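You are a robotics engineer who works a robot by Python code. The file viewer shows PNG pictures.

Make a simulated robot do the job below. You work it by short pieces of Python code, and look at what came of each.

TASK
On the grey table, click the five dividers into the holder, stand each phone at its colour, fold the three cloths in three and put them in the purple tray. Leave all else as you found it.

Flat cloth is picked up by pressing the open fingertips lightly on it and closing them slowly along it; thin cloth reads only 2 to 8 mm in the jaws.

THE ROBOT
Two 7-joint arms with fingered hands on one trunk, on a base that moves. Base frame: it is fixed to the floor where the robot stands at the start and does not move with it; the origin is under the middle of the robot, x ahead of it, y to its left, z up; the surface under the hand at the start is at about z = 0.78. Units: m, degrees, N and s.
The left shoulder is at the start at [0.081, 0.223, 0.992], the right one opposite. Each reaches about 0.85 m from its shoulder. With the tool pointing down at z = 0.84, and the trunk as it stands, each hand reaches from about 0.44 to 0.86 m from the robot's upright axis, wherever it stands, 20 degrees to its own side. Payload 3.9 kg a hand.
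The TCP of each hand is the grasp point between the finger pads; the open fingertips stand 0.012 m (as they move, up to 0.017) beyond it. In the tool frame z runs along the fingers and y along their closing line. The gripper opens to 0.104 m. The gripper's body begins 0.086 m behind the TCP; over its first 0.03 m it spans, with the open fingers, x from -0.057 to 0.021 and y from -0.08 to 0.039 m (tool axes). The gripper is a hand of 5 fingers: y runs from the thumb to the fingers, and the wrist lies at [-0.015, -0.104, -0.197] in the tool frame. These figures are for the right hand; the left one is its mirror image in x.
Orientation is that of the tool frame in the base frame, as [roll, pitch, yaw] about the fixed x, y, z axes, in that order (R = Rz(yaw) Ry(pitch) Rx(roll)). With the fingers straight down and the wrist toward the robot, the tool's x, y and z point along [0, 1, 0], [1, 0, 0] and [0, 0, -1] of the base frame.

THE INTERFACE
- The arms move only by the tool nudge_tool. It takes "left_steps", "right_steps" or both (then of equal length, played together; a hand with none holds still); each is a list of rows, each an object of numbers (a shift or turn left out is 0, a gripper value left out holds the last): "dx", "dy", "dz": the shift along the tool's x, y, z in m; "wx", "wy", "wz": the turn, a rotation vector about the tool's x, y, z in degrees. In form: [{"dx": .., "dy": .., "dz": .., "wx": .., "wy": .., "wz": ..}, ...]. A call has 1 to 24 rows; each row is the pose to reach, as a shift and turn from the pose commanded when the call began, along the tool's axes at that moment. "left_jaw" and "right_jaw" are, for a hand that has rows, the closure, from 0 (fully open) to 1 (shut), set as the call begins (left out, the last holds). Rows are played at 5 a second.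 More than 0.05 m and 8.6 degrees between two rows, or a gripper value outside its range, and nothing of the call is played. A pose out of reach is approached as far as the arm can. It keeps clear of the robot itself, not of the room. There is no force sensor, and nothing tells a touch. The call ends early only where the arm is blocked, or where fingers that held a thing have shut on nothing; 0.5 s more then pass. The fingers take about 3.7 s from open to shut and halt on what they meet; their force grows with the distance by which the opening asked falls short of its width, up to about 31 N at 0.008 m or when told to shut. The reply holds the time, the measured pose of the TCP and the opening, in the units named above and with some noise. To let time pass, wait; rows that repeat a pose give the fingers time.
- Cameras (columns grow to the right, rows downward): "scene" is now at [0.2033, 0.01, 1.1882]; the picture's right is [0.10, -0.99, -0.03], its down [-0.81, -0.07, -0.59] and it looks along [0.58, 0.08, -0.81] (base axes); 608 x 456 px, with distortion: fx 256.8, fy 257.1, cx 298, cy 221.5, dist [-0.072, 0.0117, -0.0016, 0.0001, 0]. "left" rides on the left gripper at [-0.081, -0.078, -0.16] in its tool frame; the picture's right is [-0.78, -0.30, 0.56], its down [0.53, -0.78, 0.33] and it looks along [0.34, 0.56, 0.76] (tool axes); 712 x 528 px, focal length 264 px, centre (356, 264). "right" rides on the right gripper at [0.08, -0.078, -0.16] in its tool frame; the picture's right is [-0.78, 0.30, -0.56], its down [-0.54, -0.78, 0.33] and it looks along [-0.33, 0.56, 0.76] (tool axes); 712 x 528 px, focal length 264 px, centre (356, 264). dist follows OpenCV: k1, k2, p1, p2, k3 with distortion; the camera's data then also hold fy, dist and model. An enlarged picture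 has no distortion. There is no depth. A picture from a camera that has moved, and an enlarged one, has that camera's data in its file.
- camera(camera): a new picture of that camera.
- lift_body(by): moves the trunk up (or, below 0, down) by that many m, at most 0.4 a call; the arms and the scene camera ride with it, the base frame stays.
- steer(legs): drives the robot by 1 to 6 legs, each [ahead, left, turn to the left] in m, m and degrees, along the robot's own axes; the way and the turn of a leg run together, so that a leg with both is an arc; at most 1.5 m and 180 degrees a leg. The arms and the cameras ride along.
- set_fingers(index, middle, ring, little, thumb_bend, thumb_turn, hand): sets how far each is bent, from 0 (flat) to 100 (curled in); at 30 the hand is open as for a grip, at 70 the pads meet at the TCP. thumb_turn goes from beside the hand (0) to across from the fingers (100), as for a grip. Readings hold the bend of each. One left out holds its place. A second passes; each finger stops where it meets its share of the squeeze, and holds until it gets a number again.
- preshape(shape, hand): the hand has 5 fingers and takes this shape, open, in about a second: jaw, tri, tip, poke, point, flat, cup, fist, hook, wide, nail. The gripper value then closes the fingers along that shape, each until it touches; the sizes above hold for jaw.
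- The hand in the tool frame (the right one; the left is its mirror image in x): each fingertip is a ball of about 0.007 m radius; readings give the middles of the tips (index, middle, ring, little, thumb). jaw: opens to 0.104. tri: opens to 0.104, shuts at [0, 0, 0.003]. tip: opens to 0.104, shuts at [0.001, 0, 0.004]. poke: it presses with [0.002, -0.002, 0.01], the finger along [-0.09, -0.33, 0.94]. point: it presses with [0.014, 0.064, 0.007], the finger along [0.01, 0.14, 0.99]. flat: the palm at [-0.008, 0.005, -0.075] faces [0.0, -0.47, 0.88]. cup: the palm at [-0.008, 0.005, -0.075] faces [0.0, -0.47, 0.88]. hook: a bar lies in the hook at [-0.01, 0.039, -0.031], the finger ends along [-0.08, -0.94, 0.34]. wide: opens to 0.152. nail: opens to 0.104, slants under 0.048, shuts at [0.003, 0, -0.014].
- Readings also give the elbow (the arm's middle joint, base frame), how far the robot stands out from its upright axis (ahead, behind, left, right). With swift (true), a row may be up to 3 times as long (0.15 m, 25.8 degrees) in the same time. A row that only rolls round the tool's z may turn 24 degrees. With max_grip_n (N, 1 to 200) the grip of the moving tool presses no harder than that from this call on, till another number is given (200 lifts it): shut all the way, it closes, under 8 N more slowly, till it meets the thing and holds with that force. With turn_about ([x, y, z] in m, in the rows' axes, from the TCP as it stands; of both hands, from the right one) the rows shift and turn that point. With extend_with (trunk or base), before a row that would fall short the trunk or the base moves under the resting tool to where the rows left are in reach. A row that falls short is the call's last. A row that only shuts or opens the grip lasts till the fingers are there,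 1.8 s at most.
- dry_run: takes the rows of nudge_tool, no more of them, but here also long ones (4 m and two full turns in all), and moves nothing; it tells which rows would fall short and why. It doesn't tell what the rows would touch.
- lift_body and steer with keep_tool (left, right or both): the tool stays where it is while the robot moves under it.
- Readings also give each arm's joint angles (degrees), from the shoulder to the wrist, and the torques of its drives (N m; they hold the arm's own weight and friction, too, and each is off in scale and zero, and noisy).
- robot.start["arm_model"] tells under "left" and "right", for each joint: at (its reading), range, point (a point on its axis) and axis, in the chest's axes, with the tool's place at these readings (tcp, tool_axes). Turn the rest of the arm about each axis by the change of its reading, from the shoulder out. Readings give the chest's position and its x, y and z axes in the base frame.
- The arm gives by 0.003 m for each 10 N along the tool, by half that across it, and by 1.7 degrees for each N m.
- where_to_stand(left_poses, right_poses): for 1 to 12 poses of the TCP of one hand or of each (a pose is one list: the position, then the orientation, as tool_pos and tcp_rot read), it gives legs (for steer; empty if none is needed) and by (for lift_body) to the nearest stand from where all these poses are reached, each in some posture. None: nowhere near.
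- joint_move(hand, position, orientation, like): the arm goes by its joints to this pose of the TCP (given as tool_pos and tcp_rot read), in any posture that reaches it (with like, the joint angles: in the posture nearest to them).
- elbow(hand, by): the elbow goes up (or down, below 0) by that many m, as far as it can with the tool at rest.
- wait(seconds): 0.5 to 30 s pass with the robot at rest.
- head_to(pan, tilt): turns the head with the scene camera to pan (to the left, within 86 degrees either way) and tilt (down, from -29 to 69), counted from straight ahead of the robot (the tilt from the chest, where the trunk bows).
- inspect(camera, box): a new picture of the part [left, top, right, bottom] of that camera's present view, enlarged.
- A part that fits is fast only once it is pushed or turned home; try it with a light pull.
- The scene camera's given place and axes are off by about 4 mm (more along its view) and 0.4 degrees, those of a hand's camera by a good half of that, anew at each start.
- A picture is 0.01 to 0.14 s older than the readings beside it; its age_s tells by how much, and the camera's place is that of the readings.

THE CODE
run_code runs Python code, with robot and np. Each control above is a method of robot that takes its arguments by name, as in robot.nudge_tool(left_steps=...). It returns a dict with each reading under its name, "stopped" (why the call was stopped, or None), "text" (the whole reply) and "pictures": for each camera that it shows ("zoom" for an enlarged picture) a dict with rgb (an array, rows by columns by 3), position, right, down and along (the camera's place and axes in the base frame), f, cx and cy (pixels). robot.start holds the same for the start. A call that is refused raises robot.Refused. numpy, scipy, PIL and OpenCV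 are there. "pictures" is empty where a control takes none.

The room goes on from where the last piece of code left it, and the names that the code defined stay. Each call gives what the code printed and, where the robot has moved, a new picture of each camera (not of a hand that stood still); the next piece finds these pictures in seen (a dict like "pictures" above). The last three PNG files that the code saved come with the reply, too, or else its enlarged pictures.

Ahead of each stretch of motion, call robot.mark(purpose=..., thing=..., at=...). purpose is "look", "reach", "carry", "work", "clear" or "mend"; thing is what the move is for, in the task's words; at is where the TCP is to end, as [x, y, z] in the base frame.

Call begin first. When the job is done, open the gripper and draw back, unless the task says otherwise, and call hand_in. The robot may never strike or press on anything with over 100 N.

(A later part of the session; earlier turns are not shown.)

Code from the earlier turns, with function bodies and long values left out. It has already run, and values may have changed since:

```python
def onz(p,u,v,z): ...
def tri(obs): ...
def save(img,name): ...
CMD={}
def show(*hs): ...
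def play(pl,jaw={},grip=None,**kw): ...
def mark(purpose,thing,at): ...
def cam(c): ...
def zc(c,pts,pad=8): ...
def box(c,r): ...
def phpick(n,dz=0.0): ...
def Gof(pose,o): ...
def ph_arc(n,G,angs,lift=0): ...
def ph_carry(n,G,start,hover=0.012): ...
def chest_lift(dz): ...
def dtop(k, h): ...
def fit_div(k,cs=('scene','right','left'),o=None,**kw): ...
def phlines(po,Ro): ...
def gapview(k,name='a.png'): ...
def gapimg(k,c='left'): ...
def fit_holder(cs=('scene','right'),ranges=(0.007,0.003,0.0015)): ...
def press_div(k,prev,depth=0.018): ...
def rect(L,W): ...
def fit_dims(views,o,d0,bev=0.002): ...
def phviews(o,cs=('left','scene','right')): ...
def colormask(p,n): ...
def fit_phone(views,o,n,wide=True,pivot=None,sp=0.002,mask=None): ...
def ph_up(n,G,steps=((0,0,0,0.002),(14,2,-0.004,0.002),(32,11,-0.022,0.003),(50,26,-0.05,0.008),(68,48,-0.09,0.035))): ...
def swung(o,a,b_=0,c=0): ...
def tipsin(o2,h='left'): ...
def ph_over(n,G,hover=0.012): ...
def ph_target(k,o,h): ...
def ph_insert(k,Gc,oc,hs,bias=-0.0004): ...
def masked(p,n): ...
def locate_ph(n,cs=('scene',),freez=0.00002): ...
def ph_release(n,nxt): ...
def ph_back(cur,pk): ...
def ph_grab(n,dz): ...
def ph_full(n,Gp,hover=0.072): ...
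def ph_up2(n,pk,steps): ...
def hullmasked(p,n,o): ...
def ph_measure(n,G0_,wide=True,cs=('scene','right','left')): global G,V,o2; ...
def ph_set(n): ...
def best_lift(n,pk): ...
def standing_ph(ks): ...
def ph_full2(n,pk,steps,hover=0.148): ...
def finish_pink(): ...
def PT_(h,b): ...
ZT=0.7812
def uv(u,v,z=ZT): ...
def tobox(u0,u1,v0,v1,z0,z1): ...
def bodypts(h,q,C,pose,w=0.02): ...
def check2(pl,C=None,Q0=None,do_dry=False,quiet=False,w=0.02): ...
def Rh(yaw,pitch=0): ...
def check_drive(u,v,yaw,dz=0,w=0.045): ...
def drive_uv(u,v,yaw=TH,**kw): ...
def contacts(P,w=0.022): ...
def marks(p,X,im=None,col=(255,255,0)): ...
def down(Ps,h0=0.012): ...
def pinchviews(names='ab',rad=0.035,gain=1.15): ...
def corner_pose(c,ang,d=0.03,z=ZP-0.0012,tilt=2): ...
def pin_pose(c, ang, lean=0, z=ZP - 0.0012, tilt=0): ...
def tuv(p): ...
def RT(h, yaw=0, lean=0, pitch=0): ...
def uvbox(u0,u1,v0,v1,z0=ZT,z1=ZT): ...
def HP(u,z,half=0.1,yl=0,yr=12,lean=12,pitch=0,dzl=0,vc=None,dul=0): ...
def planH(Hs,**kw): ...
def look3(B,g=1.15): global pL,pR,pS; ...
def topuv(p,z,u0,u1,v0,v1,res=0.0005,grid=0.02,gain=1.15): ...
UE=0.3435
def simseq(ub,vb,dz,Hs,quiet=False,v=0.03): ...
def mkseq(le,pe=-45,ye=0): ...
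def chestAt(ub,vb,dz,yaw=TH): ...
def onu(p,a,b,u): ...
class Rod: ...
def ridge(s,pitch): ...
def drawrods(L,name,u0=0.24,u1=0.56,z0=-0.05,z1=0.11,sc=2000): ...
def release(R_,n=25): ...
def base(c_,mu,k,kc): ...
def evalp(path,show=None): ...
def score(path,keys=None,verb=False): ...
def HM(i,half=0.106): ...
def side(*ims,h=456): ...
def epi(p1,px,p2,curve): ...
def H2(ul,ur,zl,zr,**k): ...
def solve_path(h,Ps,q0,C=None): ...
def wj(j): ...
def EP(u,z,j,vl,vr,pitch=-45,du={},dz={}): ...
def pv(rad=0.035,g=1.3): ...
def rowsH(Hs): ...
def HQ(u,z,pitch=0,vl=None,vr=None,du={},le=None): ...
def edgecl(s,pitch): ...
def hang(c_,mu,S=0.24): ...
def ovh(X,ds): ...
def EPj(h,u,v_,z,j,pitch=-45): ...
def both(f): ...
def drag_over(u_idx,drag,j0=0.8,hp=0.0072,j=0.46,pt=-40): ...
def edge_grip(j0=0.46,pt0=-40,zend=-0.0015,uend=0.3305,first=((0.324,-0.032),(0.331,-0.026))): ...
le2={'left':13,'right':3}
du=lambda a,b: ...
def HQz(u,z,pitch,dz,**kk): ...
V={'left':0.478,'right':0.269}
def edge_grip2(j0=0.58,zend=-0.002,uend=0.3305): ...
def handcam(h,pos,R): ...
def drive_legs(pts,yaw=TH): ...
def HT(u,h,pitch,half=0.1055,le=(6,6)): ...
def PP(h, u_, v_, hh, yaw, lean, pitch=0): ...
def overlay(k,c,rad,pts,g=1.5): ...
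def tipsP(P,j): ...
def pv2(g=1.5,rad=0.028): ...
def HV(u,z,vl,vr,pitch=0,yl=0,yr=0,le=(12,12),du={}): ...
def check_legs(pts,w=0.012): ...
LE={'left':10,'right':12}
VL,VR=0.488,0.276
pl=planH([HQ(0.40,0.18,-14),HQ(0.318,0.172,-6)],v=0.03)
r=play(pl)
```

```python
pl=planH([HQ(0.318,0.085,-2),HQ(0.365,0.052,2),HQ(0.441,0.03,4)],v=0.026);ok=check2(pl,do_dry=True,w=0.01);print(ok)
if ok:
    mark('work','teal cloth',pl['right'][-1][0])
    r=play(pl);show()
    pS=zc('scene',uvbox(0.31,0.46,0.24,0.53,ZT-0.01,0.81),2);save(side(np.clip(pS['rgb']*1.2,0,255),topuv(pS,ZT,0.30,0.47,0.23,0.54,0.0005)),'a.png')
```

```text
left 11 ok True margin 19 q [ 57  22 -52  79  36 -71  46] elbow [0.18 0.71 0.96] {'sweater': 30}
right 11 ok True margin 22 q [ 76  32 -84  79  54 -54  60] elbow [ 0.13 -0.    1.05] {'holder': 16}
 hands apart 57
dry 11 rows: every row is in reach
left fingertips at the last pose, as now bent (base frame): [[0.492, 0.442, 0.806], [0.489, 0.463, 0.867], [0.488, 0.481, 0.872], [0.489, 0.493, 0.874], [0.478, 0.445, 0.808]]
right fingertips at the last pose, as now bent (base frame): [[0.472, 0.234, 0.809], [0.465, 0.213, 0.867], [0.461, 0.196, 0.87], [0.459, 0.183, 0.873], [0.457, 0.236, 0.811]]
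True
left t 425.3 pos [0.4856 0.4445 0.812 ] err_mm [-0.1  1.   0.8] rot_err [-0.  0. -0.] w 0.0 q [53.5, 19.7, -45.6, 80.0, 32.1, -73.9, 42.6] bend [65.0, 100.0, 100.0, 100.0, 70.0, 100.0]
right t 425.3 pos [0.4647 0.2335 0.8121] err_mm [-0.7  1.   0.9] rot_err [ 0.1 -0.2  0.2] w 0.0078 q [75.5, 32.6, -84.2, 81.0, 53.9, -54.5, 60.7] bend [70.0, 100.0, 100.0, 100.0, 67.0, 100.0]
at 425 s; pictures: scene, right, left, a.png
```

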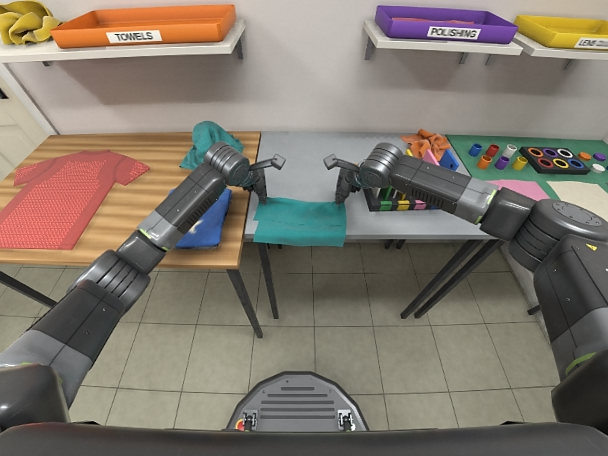

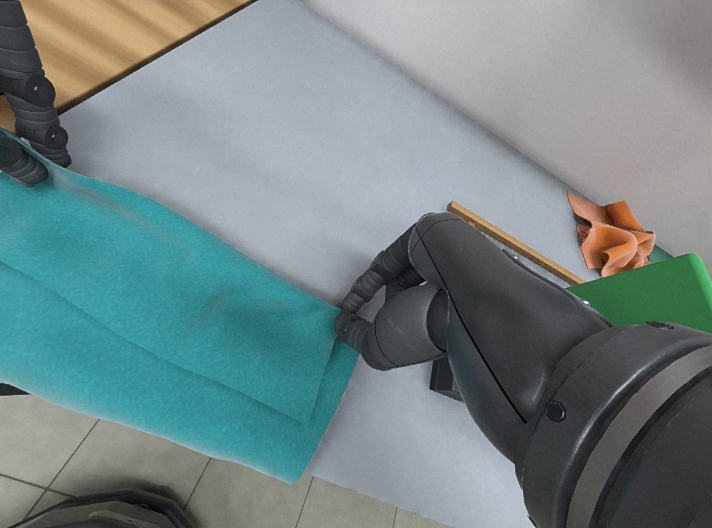

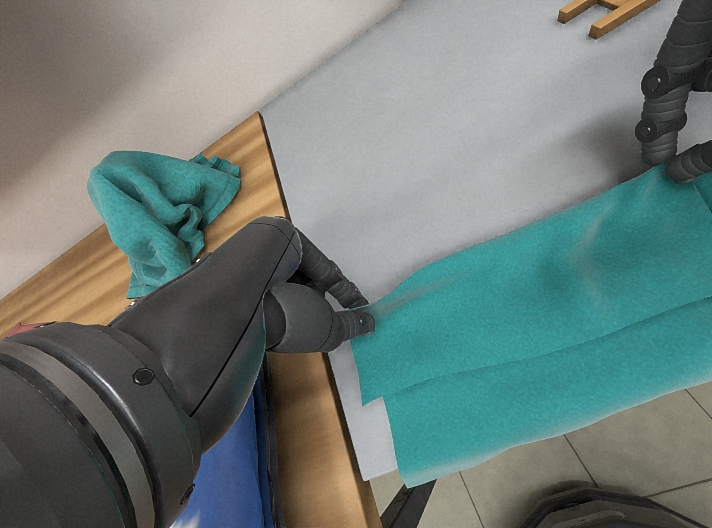

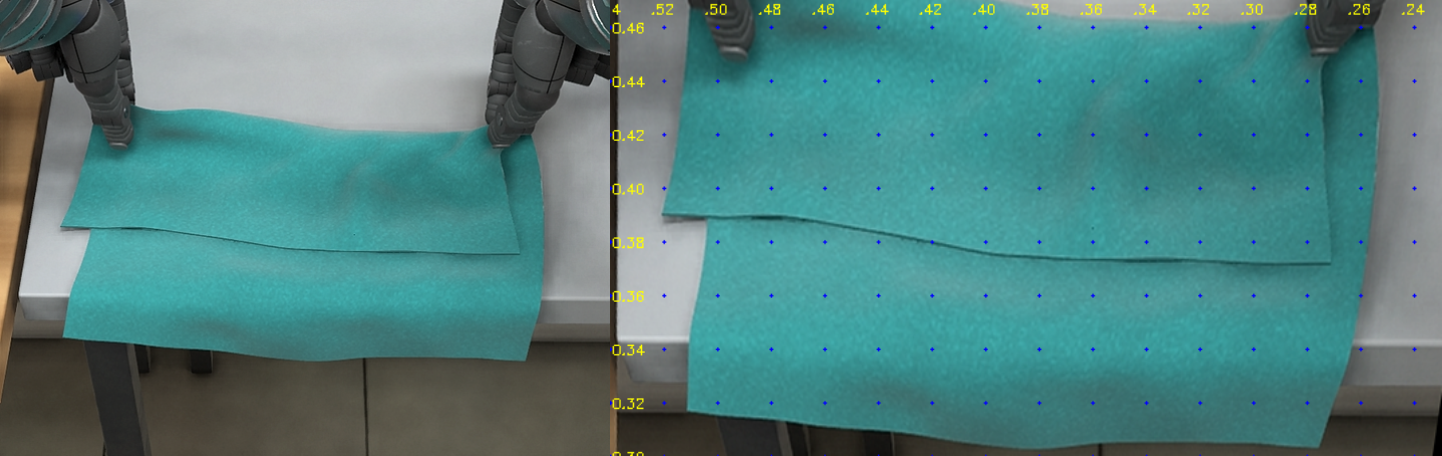

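```python
pL=cam('left');pR=cam('right')
for n,o in dict(BL=[(pS,63,336),(pL,406,487)],BR=[(pS,526,360),(pR,293,484)]).items():
    X,e=tri(o);x=tuv(X)-[0,0,ZT];print(n,x,e,'overhang',np.hypot(UE-x[0],x[2]))
```

```text
BL [ 0.3303  0.5153 -0.0197] [0.0003, 0.0003] overhang 0.023762510190431914
BR [ 0.3283  0.2615 -0.0372] [0.0048, 0.0048] overhang 0.040167216052504694
at 426 s; pictures: none, as the robot has not moved
```

```python
import inspect as _i
print(VL,VR,LE,V,le2)
show()
```

```text
0.488 0.276 {'left': 10, 'right': 12} {'left': 0.478, 'right': 0.269} {'left': 13, 'right': 3}
left t 425.3 pos [0.4856 0.4445 0.812 ] err_mm [-0.1  1.   0.8] rot_err [-0.  0. -0.] w 0.0 q [53.5, 19.7, -45.6, 80.0, 32.1, -73.9, 42.6] bend [65.0, 100.0, 100.0, 100.0, 70.0, 100.0]
right t 425.3 pos [0.4647 0.2335 0.8121] err_mm [-0.7  1.   0.9] rot_err [ 0.1 -0.2  0.2] w 0.0078 q [75.5, 32.6, -84.2, 81.0, 53.9, -54.5, 60.7] bend [70.0, 100.0, 100.0, 100.0, 67.0, 100.0]
at 426 s; pictures: none, as the robot has not moved
```

```python
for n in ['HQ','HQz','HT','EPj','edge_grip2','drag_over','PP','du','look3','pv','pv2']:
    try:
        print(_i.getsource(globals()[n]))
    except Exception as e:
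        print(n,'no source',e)
        
pS=cam('scene'); pL=cam('left'); pR=cam('right')
print(type(pS), pS.keys() if hasattr(pS,'keys') else '')
save(pS['rgb'],'s.png'); save(pL['rgb'],'l.png'); save(pR['rgb'],'r.png')
```

```text
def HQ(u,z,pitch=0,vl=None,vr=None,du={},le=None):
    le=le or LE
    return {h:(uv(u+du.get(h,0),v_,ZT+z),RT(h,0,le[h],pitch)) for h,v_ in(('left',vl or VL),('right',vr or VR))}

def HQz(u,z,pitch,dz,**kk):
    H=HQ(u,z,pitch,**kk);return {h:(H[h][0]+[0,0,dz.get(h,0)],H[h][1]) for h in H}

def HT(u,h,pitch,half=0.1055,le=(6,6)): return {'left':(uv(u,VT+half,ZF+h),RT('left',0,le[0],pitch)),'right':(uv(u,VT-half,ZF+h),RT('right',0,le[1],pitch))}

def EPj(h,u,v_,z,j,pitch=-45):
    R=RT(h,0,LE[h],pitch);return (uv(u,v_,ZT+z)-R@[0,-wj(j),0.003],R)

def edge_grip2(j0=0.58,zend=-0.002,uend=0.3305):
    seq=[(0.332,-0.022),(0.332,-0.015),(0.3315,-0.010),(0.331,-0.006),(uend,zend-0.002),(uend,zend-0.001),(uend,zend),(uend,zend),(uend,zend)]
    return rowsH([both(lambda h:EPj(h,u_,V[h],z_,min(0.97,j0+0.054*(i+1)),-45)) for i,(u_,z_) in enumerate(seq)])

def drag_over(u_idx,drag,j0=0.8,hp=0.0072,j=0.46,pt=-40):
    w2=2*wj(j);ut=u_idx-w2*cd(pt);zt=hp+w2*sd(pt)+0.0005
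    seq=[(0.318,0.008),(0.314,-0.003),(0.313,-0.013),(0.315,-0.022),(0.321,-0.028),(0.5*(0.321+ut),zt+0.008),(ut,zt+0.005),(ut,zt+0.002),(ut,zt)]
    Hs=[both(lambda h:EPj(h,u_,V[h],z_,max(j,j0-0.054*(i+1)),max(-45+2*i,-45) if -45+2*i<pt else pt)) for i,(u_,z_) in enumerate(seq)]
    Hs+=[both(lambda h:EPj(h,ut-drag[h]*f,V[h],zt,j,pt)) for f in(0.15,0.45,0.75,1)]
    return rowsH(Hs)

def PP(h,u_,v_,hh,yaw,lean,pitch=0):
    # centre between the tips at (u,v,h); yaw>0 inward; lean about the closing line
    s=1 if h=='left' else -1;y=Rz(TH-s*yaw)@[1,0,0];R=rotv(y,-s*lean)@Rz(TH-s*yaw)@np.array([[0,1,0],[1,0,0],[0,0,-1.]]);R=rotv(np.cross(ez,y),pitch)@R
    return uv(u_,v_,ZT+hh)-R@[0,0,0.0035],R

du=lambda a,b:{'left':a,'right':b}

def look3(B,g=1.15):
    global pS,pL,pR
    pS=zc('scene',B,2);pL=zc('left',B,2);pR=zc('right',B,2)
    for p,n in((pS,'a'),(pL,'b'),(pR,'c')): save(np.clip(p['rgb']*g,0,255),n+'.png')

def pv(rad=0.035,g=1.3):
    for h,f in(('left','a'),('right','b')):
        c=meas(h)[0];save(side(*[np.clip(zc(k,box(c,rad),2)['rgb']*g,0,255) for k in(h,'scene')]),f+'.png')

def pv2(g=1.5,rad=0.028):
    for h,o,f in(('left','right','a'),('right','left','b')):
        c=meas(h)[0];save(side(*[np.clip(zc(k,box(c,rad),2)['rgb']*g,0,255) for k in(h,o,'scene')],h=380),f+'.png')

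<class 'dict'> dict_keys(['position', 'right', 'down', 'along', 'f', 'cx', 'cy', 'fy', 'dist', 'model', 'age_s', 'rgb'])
at 426 s; pictures: s.png, l.png, r.png
```

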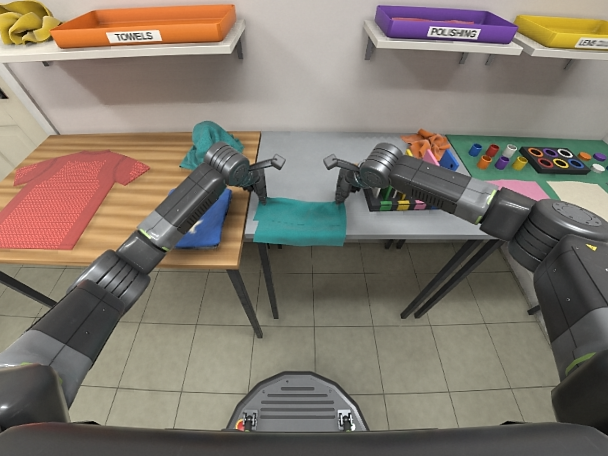

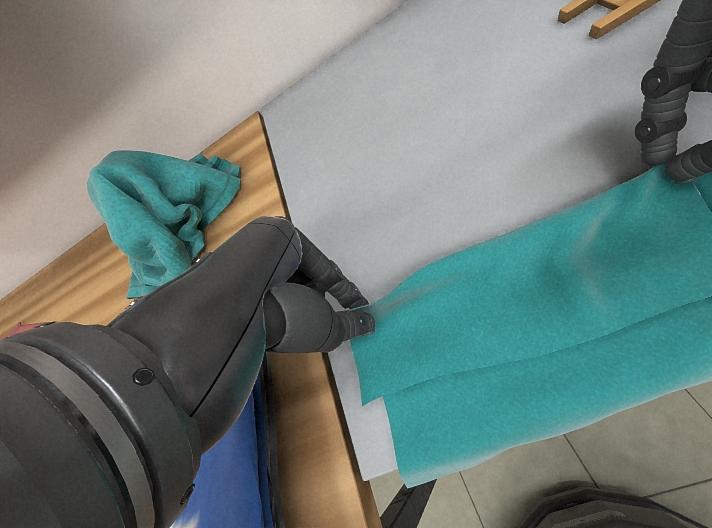

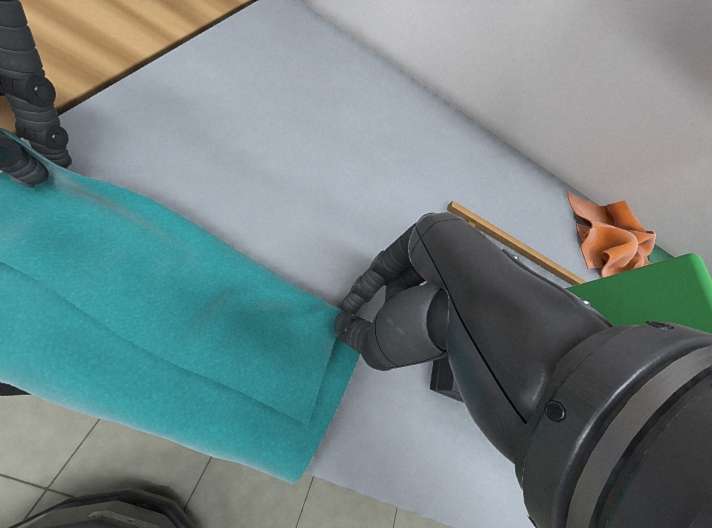

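```python
B=uvbox(0.31,0.47,0.25,0.53,ZT-0.03,ZT+0.03)
look3(B,1.2)
for p in (pS,pL,pR): print(p['rgb'].shape)
```

```text
(454, 608, 3)
(528, 712, 3)
(528, 712, 3)
at 426 s; pictures: a.png, b.png, c.png
```

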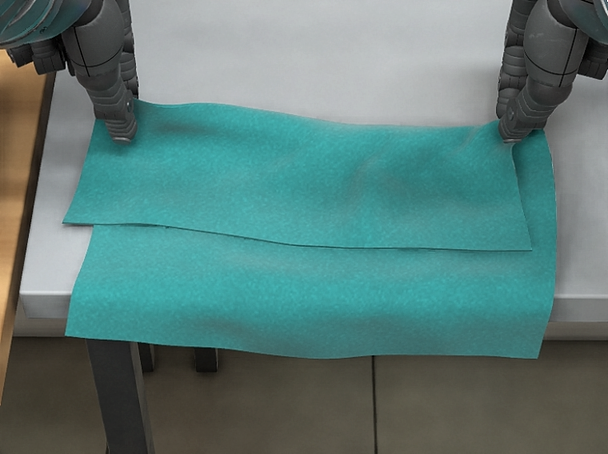

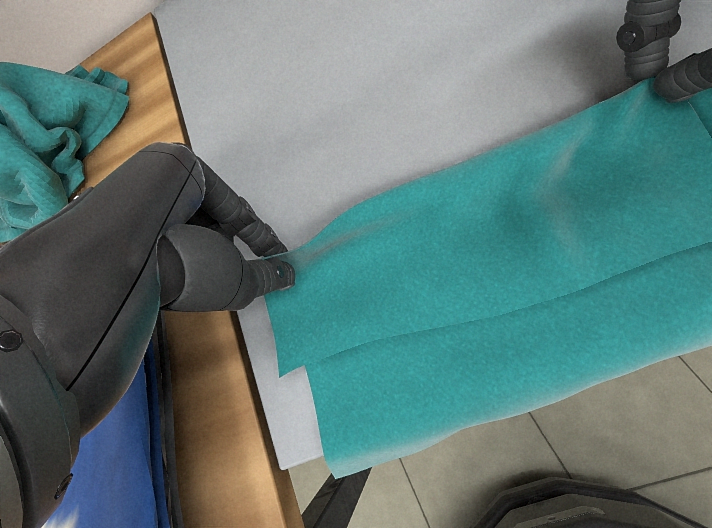

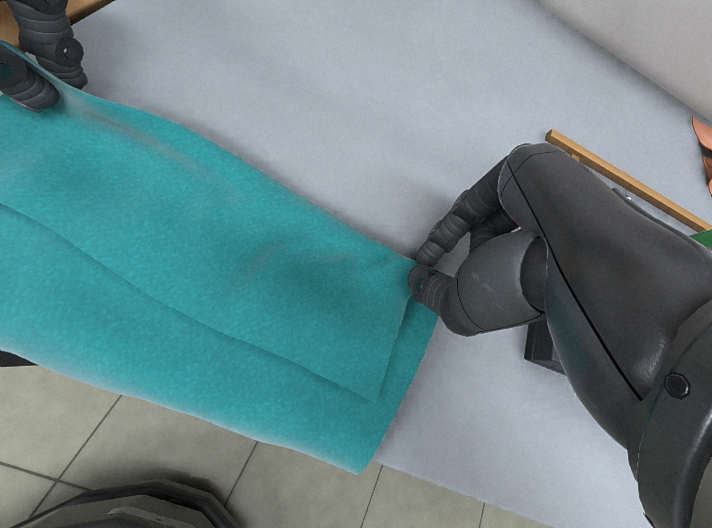

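```python
VL,VR=0.483,0.271
Hs=[HQ(0.441,0.03,4,du=du(0.003,0.015))]
pl=planH(Hs,v=0.02)
print(check2(pl))
mark('work','teal cloth',Hs[-1]['right'][0])
play(pl)
show()
look3(uvbox(0.31,0.47,0.25,0.53,ZT-0.03,ZT+0.03),1.2)
```

```text
left 1 ok True margin 41 q [ 54  18 -46  78  32 -73  42] elbow [0.18 0.69 0.95] {'sweater': 35}
right 1 ok True margin 54 q [ 76  31 -84  75  56 -53  57] elbow [0.14 0.   1.05] {'phones': 38, 'holder': 12}
 hands apart 58
True
left t 426.7 pos [0.4881 0.4387 0.8114] err_mm [-0.1  0.5  0.2] rot_err [-0.  -0.1  0. ] w 0.0 q [53.9, 18.8, -45.9, 79.0, 31.7, -73.6, 42.7] bend [65.0, 100.0, 100.0, 100.0, 70.0, 100.0]
right t 426.7 pos [0.4797 0.2276 0.812 ] err_mm [-0.2  1.6  0.8] rot_err [ 0.2 -0.2  0.3] w 0.0078 q [75.8, 31.2, -83.6, 76.6, 55.9, -53.3, 57.1] bend [70.0, 100.0, 100.0, 100.0, 67.0, 100.0]
at 427 s; pictures: scene, right, left, a.png, b.png, c.png
```

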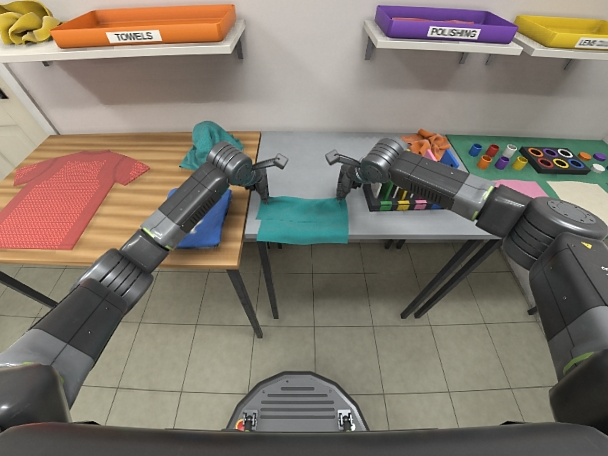

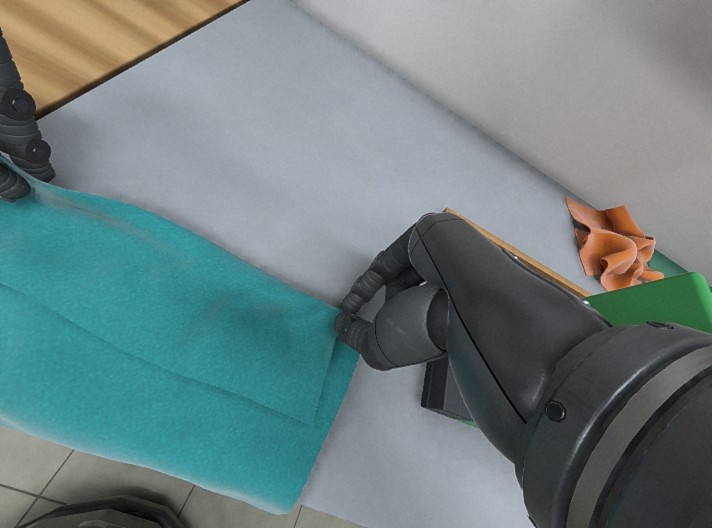

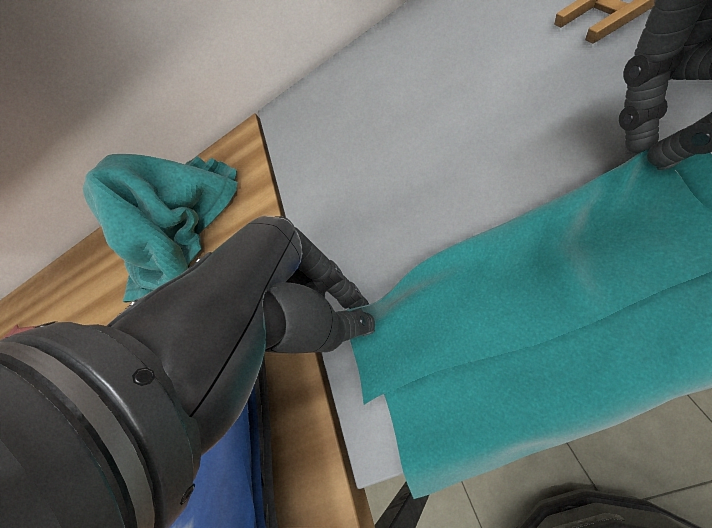

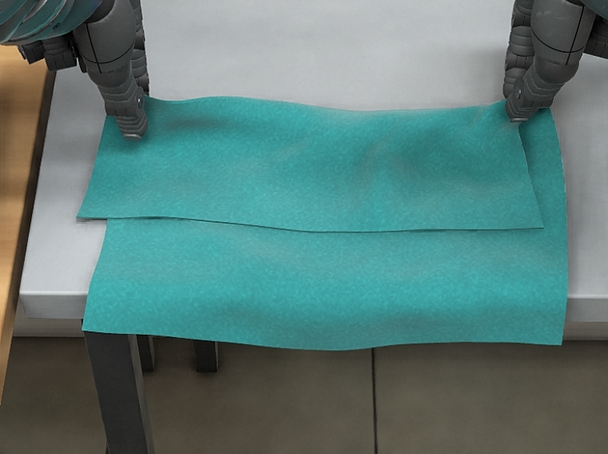

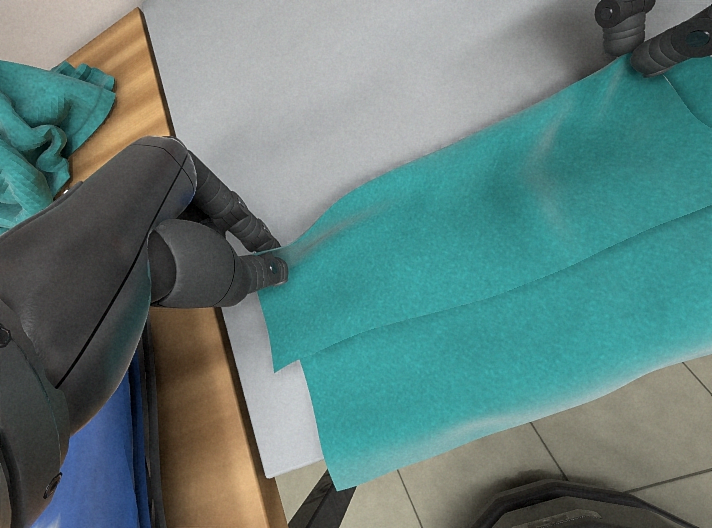

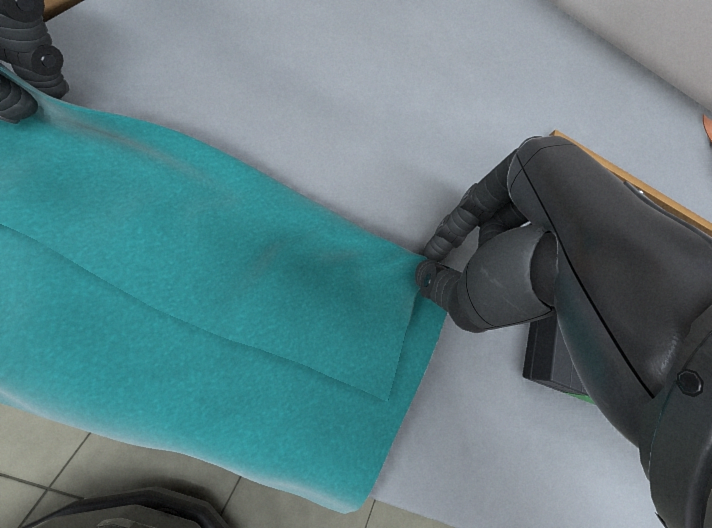

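```python
def T(*obs):
    r=tri(obs)
    return r
for nm,obs in (('BL',[(pS,82,331),(pL,337,491)]),('BR',[(pS,562,345),(pR,352,513)]),('FL',[(pS,77,217),(pL,275,373)]),('FR',[(pS,543,228),(pR,388,401)])):
    try:
        r=tri(obs); 
        X=r[0] if isinstance(r,tuple) else r
        print(nm,np.round(tuv(X)-[0,0,ZT],4), r[1:] if isinstance(r,tuple) else '')
    except Exception as e: print(nm,e)
```

```text
BL [ 0.3278  0.5048 -0.0115] ([0.0001, 0.0001],)
BR [ 0.3291  0.255  -0.0243] ([0.0016, 0.0016],)
FL [0.3894 0.5115 0.0054] ([0.0004, 0.0004],)
FR [0.3833 0.2642 0.0052] ([0.0005, 0.0005],)
at 427 s; pictures: none, as the robot has not moved
```

```python
Hs=[HQ(0.441,0.028,4,du=du(0.005,0.0245))]
pl=planH(Hs,v=0.02)
print(check2(pl))
play(pl)
show()
look3(uvbox(0.31,0.47,0.25,0.53,ZT-0.03,ZT+0.03),1.2)
```

```text
left 1 ok True margin 41 q [ 54  18 -46  77  32 -73  42] elbow [0.18 0.69 0.95] {'sweater': 35}
right 1 ok True margin 52 q [ 76  29 -84  72  57 -52  55] elbow [0.14 0.01 1.05] {'phones': 38, 'holder': 10}
 hands apart 59
True
left t 428.1 pos [0.4901 0.4386 0.8097] err_mm [-0.1  0.6  0.5] rot_err [-0.  -0.1  0. ] w 0.0 q [54.0, 18.6, -45.9, 78.2, 31.7, -73.2, 42.4] bend [65.0, 100.0, 100.0, 100.0, 70.0, 100.0]
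right t 428.1 pos [0.4885 0.2268 0.81  ] err_mm [-0.8  1.7  0.8] rot_err [ 0.2 -0.2  0.2] w 0.0078 q [75.8, 29.8, -83.4, 73.6, 56.8, -52.6, 55.3] bend [70.0, 100.0, 100.0, 100.0, 67.0, 100.0]
at 428 s; pictures: scene, right, a.png, b.png, c.png
```

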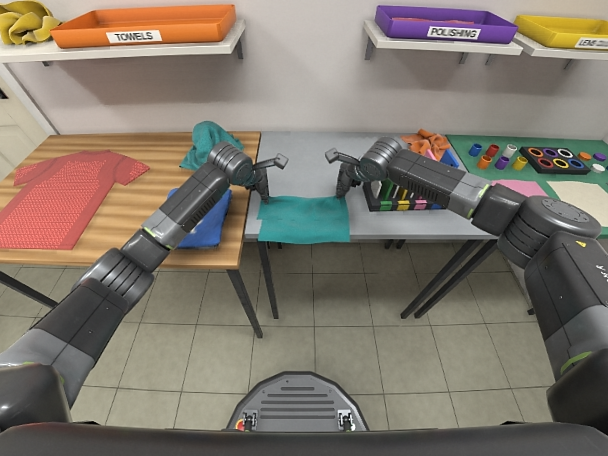

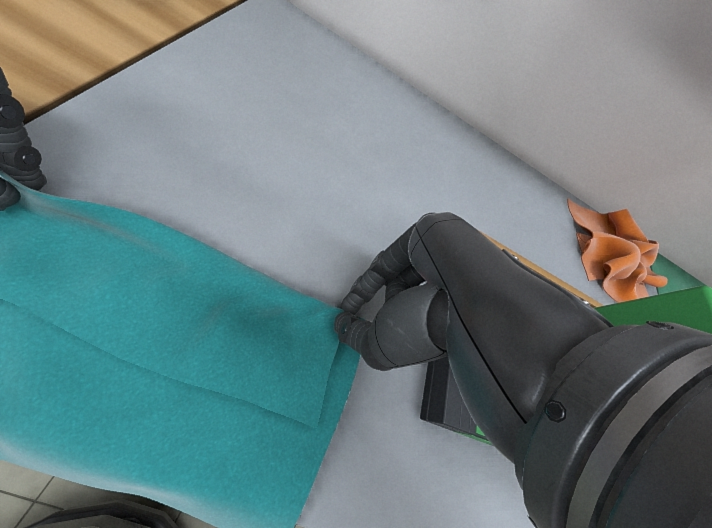

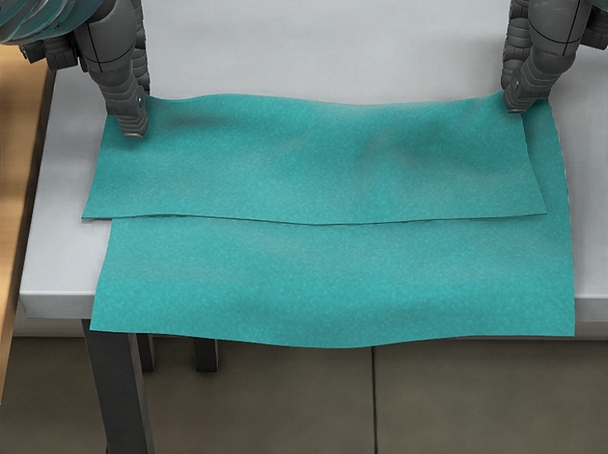

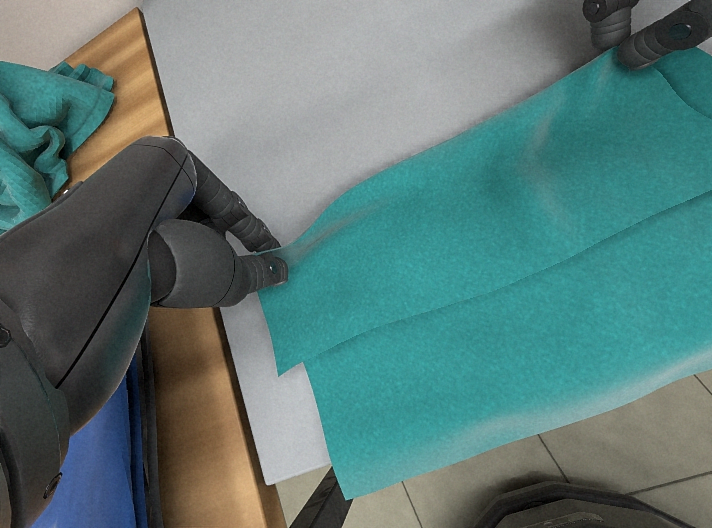

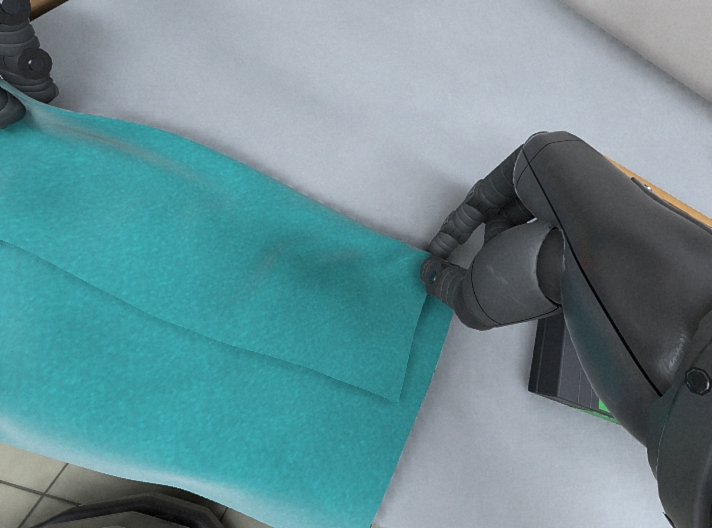

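```python
d0=du(0.005,0.0245)
rel=[HQ(0.441,z,4,du=d0) for z in (0.029,0.031,0.035,0.041,0.05)]
plr=rowsH(rel)
print(check2(plr))
mark('clear','teal cloth',rel[-1]['right'][0])
play(plr,jaw={'left':0.7,'right':0.7})
LE={'left':8,'right':16}
V={'left':0.488,'right':0.265}
Hs=[HQ(0.43,0.066,-2,du=du(0.004,0.018),le={'left':10,'right':12}),HQ(0.38,0.075,-18,du=du(0.0,0.005),le={'left':9,'right':14}),both(lambda h:EPj(h,0.295,V[h],0.035,0.58,-40)),both(lambda h:EPj(h,0.285,V[h],0.012,0.58,-45))]
pl=planH(Hs,v=0.035)
ok=check2(pl);print(ok)
show()
look3(uvbox(0.31,0.47,0.25,0.53,ZT-0.03,ZT+0.03),1.2)
```

```text
left 5 ok True margin 39 q [ 56  18 -45  79  33 -76  42] elbow [0.18 0.69 0.95] {'sweater': 35}
right 5 ok True margin 52 q [ 78  30 -83  74  58 -55  55] elbow [0.14 0.01 1.06] {'phones': 38, 'holder': 11}
 hands apart 59
True
left 9 ok True margin 23 q [ 14  33 -51 118 -47 -52  81] elbow [-0.    0.78  0.86] {'sweater': 37}
right 9 ok True margin 23 q [ 40  51 -82 119 -48 -58 113] elbow [-0.02 -0.07  0.96] {'phones': 38, 'holder': 20}
 hands apart 58
True
left t 429.6 pos [0.4897 0.4391 0.832 ] err_mm [-0.5  1.1  0.8] rot_err [-0.  -0.1  0. ] w 0.0317 q [55.5, 18.8, -45.1, 79.9, 32.6, -76.2, 42.5] bend [57.0, 93.0, 95.0, 96.0, 58.0, 100.0]
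right t 429.6 pos [0.489 0.226 0.832] err_mm [-0.3  0.9  0.8] rot_err [ 0.1 -0.2  0.2] w 0.0314 q [77.5, 30.5, -82.4, 75.1, 57.9, -55.0, 54.9] bend [57.0, 94.0, 96.0, 96.0, 58.0, 100.0]
at 430 s; pictures: scene, right, left, a.png, b.png, c.png
```

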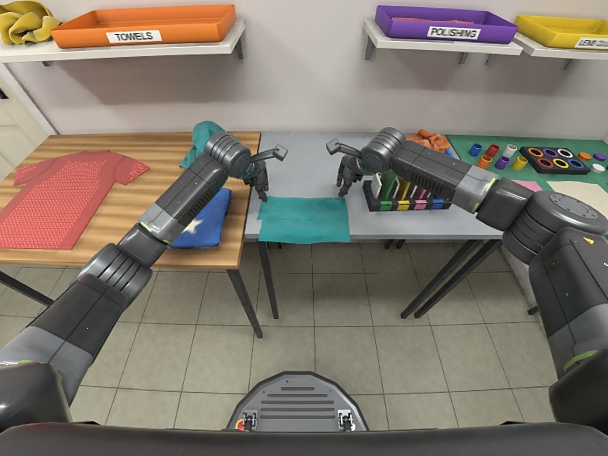

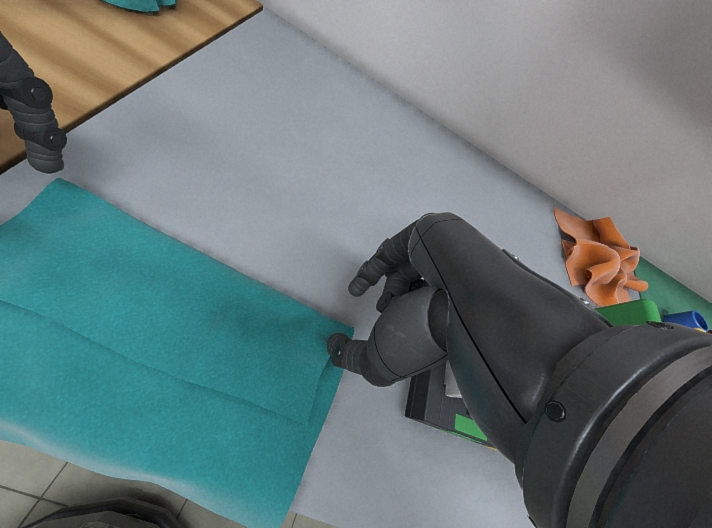

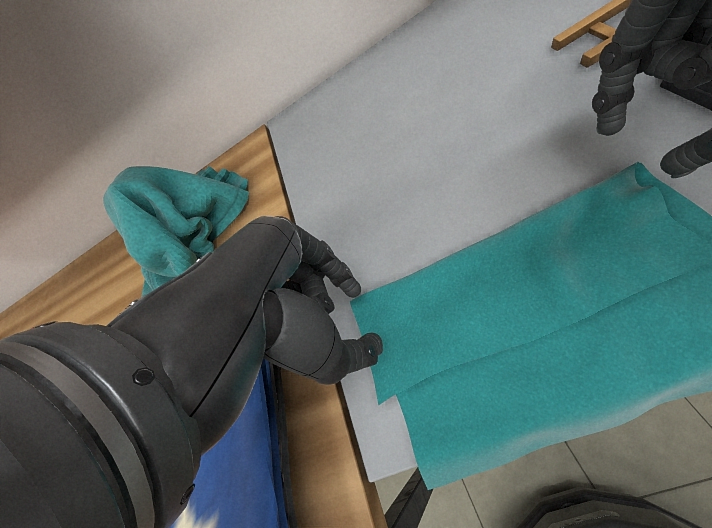

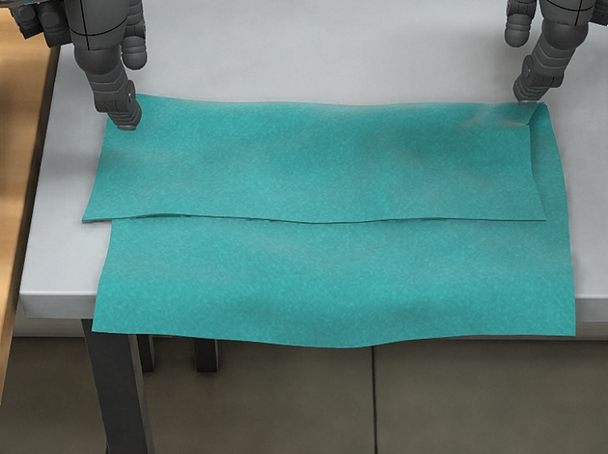

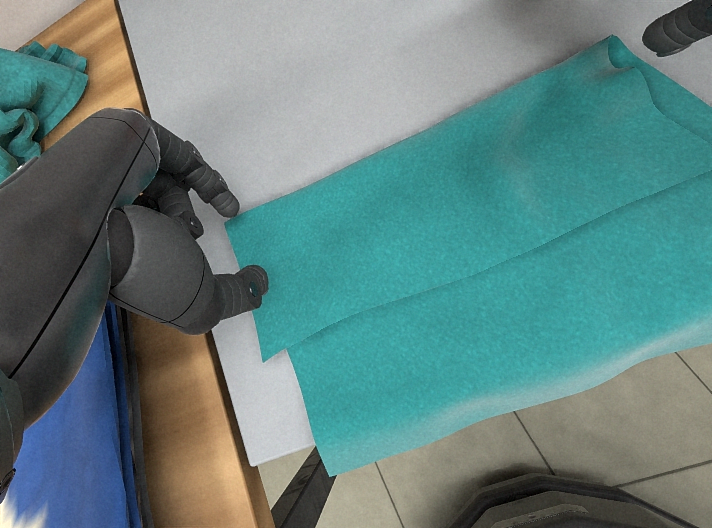

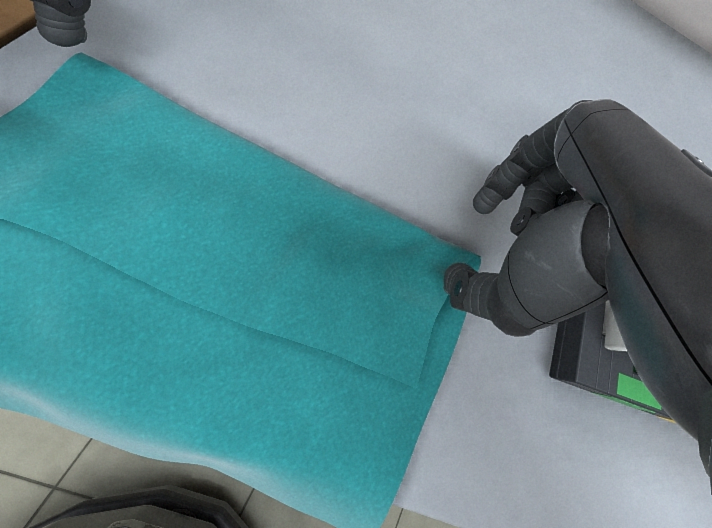

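```python
for nm,obs in (('BL',[(pS,93,332),(pL,330,476)]),('FL',[(pS,82,221),(pL,262,362)]),('FR',[(pS,546,221),(pR,417,387)]),('ridgeL',[(pL,225,223),(pR,80,53)]),('ridgeR',[(pS,541,103),(pL,612,36)]),('ridgeR2',[(pR,481,257),(pL,612,36)]),('xL',[(pS,110,221),(pL,287,348)])):
    X,e=tri(obs); print(nm,np.round(tuv(X)-[0,0,ZT],4),e)
for px in ((575,335),(573,294),(568,220),(560,160),(110,221),(104,260),(97,294)):
    print(px,np.round(tuv(onz(pS,*px,ZT+0.002)),4))
im=topuv(pS,ZT+0.004,0.32,0.49,0.24,0.53)
save(im,'a.png')
cL=uv(0.46,0.50,ZT+0.01);cR=uv(0.46,0.265,ZT+0.01)
save(side(*[np.clip(zc(k,box(cL,0.035),2)['rgb']*1.3,0,255) for k in('left','right','scene')],h=380),'b.png')
save(side(*[np.clip(zc(k,box(cR,0.035),2)['rgb']*1.3,0,255) for k in('left','right','scene')],h=380),'c.png')
```

```text
BL [ 0.3274  0.4993 -0.0119] [0.0, 0.0]
FL [0.389  0.5096 0.0027] [0.0001, 0.0001]
FR [0.3916 0.2613 0.0007] [0.0002, 0.0002]
ridgeL [0.475  0.4989 0.0134] [0.0003, 0.0003]
ridgeR [0.4683 0.2571 0.0128] [0.0004, 0.0004]
ridgeR2 [0.4701 0.2541 0.0097] [0.0001, 0.0001]
xL [ 0.391   0.4941 -0.0001] [0.001, 0.001]
(575, 335) [0.3168 0.2556 0.7832]
(573, 294) [0.3423 0.2534 0.7832]
(568, 220) [0.3913 0.25   0.7832]
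(560, 160) [0.4343 0.2491 0.7832]
(110, 221) [0.3897 0.4947 0.7832]
(104, 260) [0.3634 0.4955 0.7832]
(97, 294) [0.3414 0.497  0.7832]
at 430 s; pictures: a.png, b.png, c.png
```

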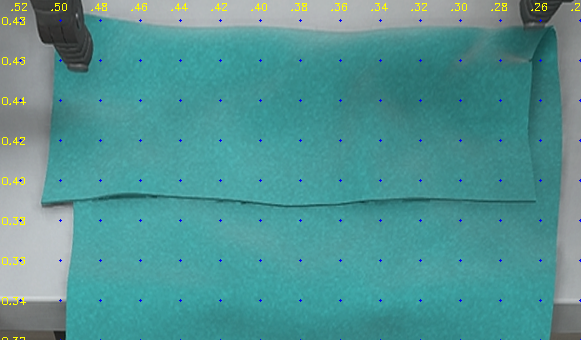

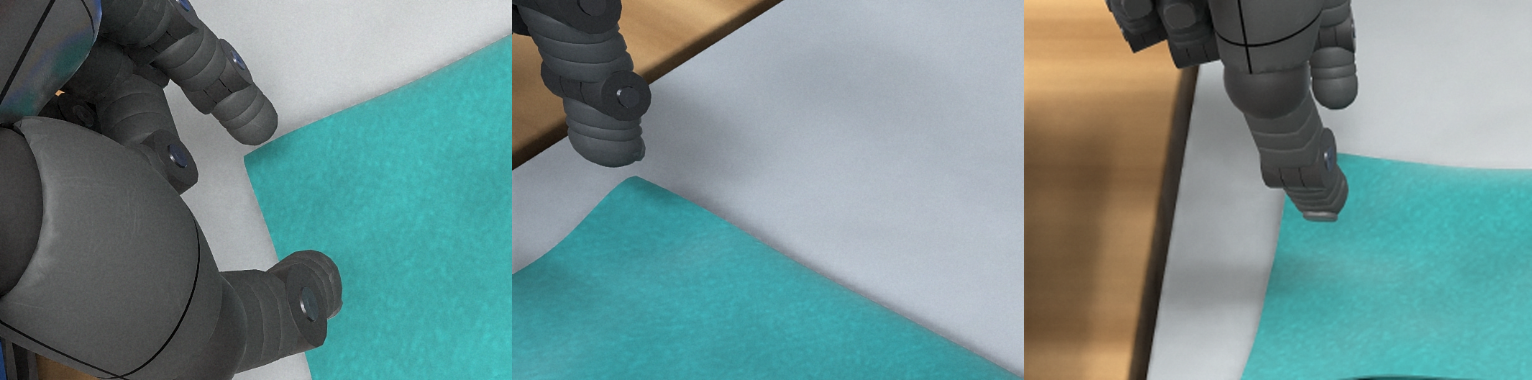

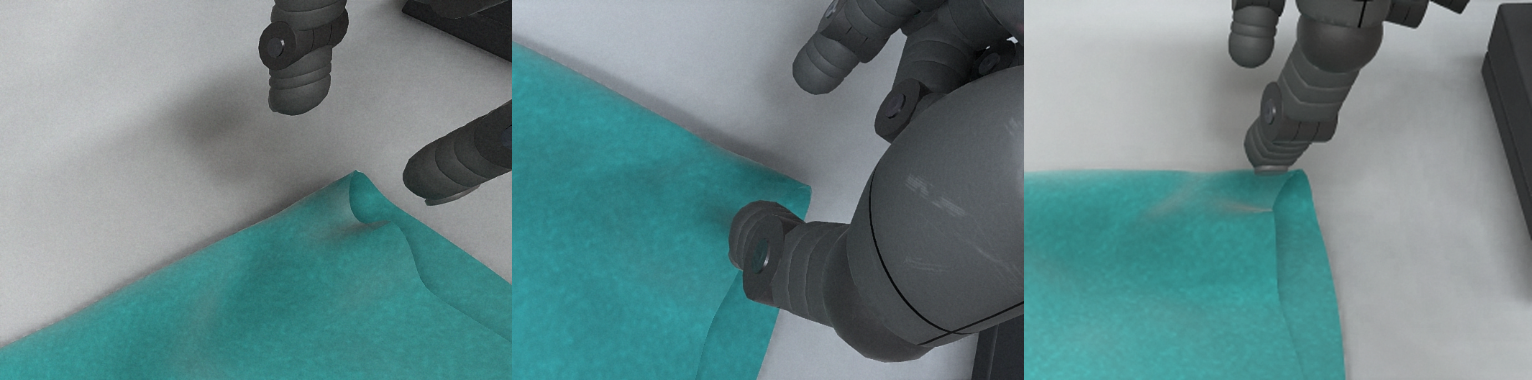

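```python
V={'left':0.486,'right':0.267}
Hs=[HQ(0.43,0.064,-2,du=du(0.004,0.018),le={'left':10,'right':12}),HQ(0.38,0.07,-18,du=du(0.0,0.005),le={'left':9,'right':14}),both(lambda h:EPj(h,0.297,V[h],0.035,0.58,-40)),both(lambda h:EPj(h,0.286,V[h],0.010,0.58,-45)),both(lambda h:EPj(h,0.297,V[h],-0.012,0.58,-45)),both(lambda h:EPj(h,0.309,V[h],-0.029,0.58,-45))]
pl=planH(Hs,v=0.03)
ok=check2(pl,do_dry=True);print(ok)
if ok:
    mark('reach','teal cloth',Hs[-1]['right'][0])
    play(pl,jaw={'left':0.58,'right':0.58})
    show()
    pv2(1.5,0.035)
    save(np.clip(zc('scene',uvbox(0.30,0.47,0.24,0.53,ZT-0.03,ZT+0.03),2)['rgb']*1.2,0,255),'c.png')
```

```text
left 10 ok True margin 24 q [ 14  30 -51 108 -52 -47  87] elbow [-0.    0.77  0.85] {'wood': 24, 'sweater': 25}
right 10 ok True margin 24 q [ 39  47 -82 108 -52 -54 119] elbow [-0.01 -0.06  0.94] {'phones': 38, 'holder': 20}
 hands apart 58
dry 10 rows: every row is in reach
left fingertips at the last pose, as now bent (base frame): [[0.392, 0.451, 0.789], [0.34, 0.473, 0.807], [0.335, 0.49, 0.808], [0.332, 0.502, 0.81], [0.359, 0.455, 0.758]]
right fingertips at the last pose, as now bent (base frame): [[0.371, 0.234, 0.79], [0.316, 0.216, 0.806], [0.31, 0.199, 0.804], [0.307, 0.186, 0.805], [0.338, 0.236, 0.758]]
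True
left t 432.8 pos [0.3728 0.4539 0.7761] err_mm [-0.7  1.2  0.3] rot_err [-0.1 -0.2 -0.2] w 0.0427 q [14.4, 30.0, -51.0, 107.9, -52.4, -46.6, 88.0] bend [52.0, 93.0, 95.0, 96.0, 55.0, 100.0]
right t 432.8 pos [0.3522 0.2342 0.7765] err_mm [-0.2  0.7  0.8] rot_err [0.  0.1 0.2] w 0.0424 q [38.6, 46.8, -82.1, 108.0, -52.3, -53.3, 119.3] bend [53.0, 93.0, 95.0, 96.0, 55.0, 100.0]
at 433 s; pictures: scene, right, left, a.png, b.png, c.png
```

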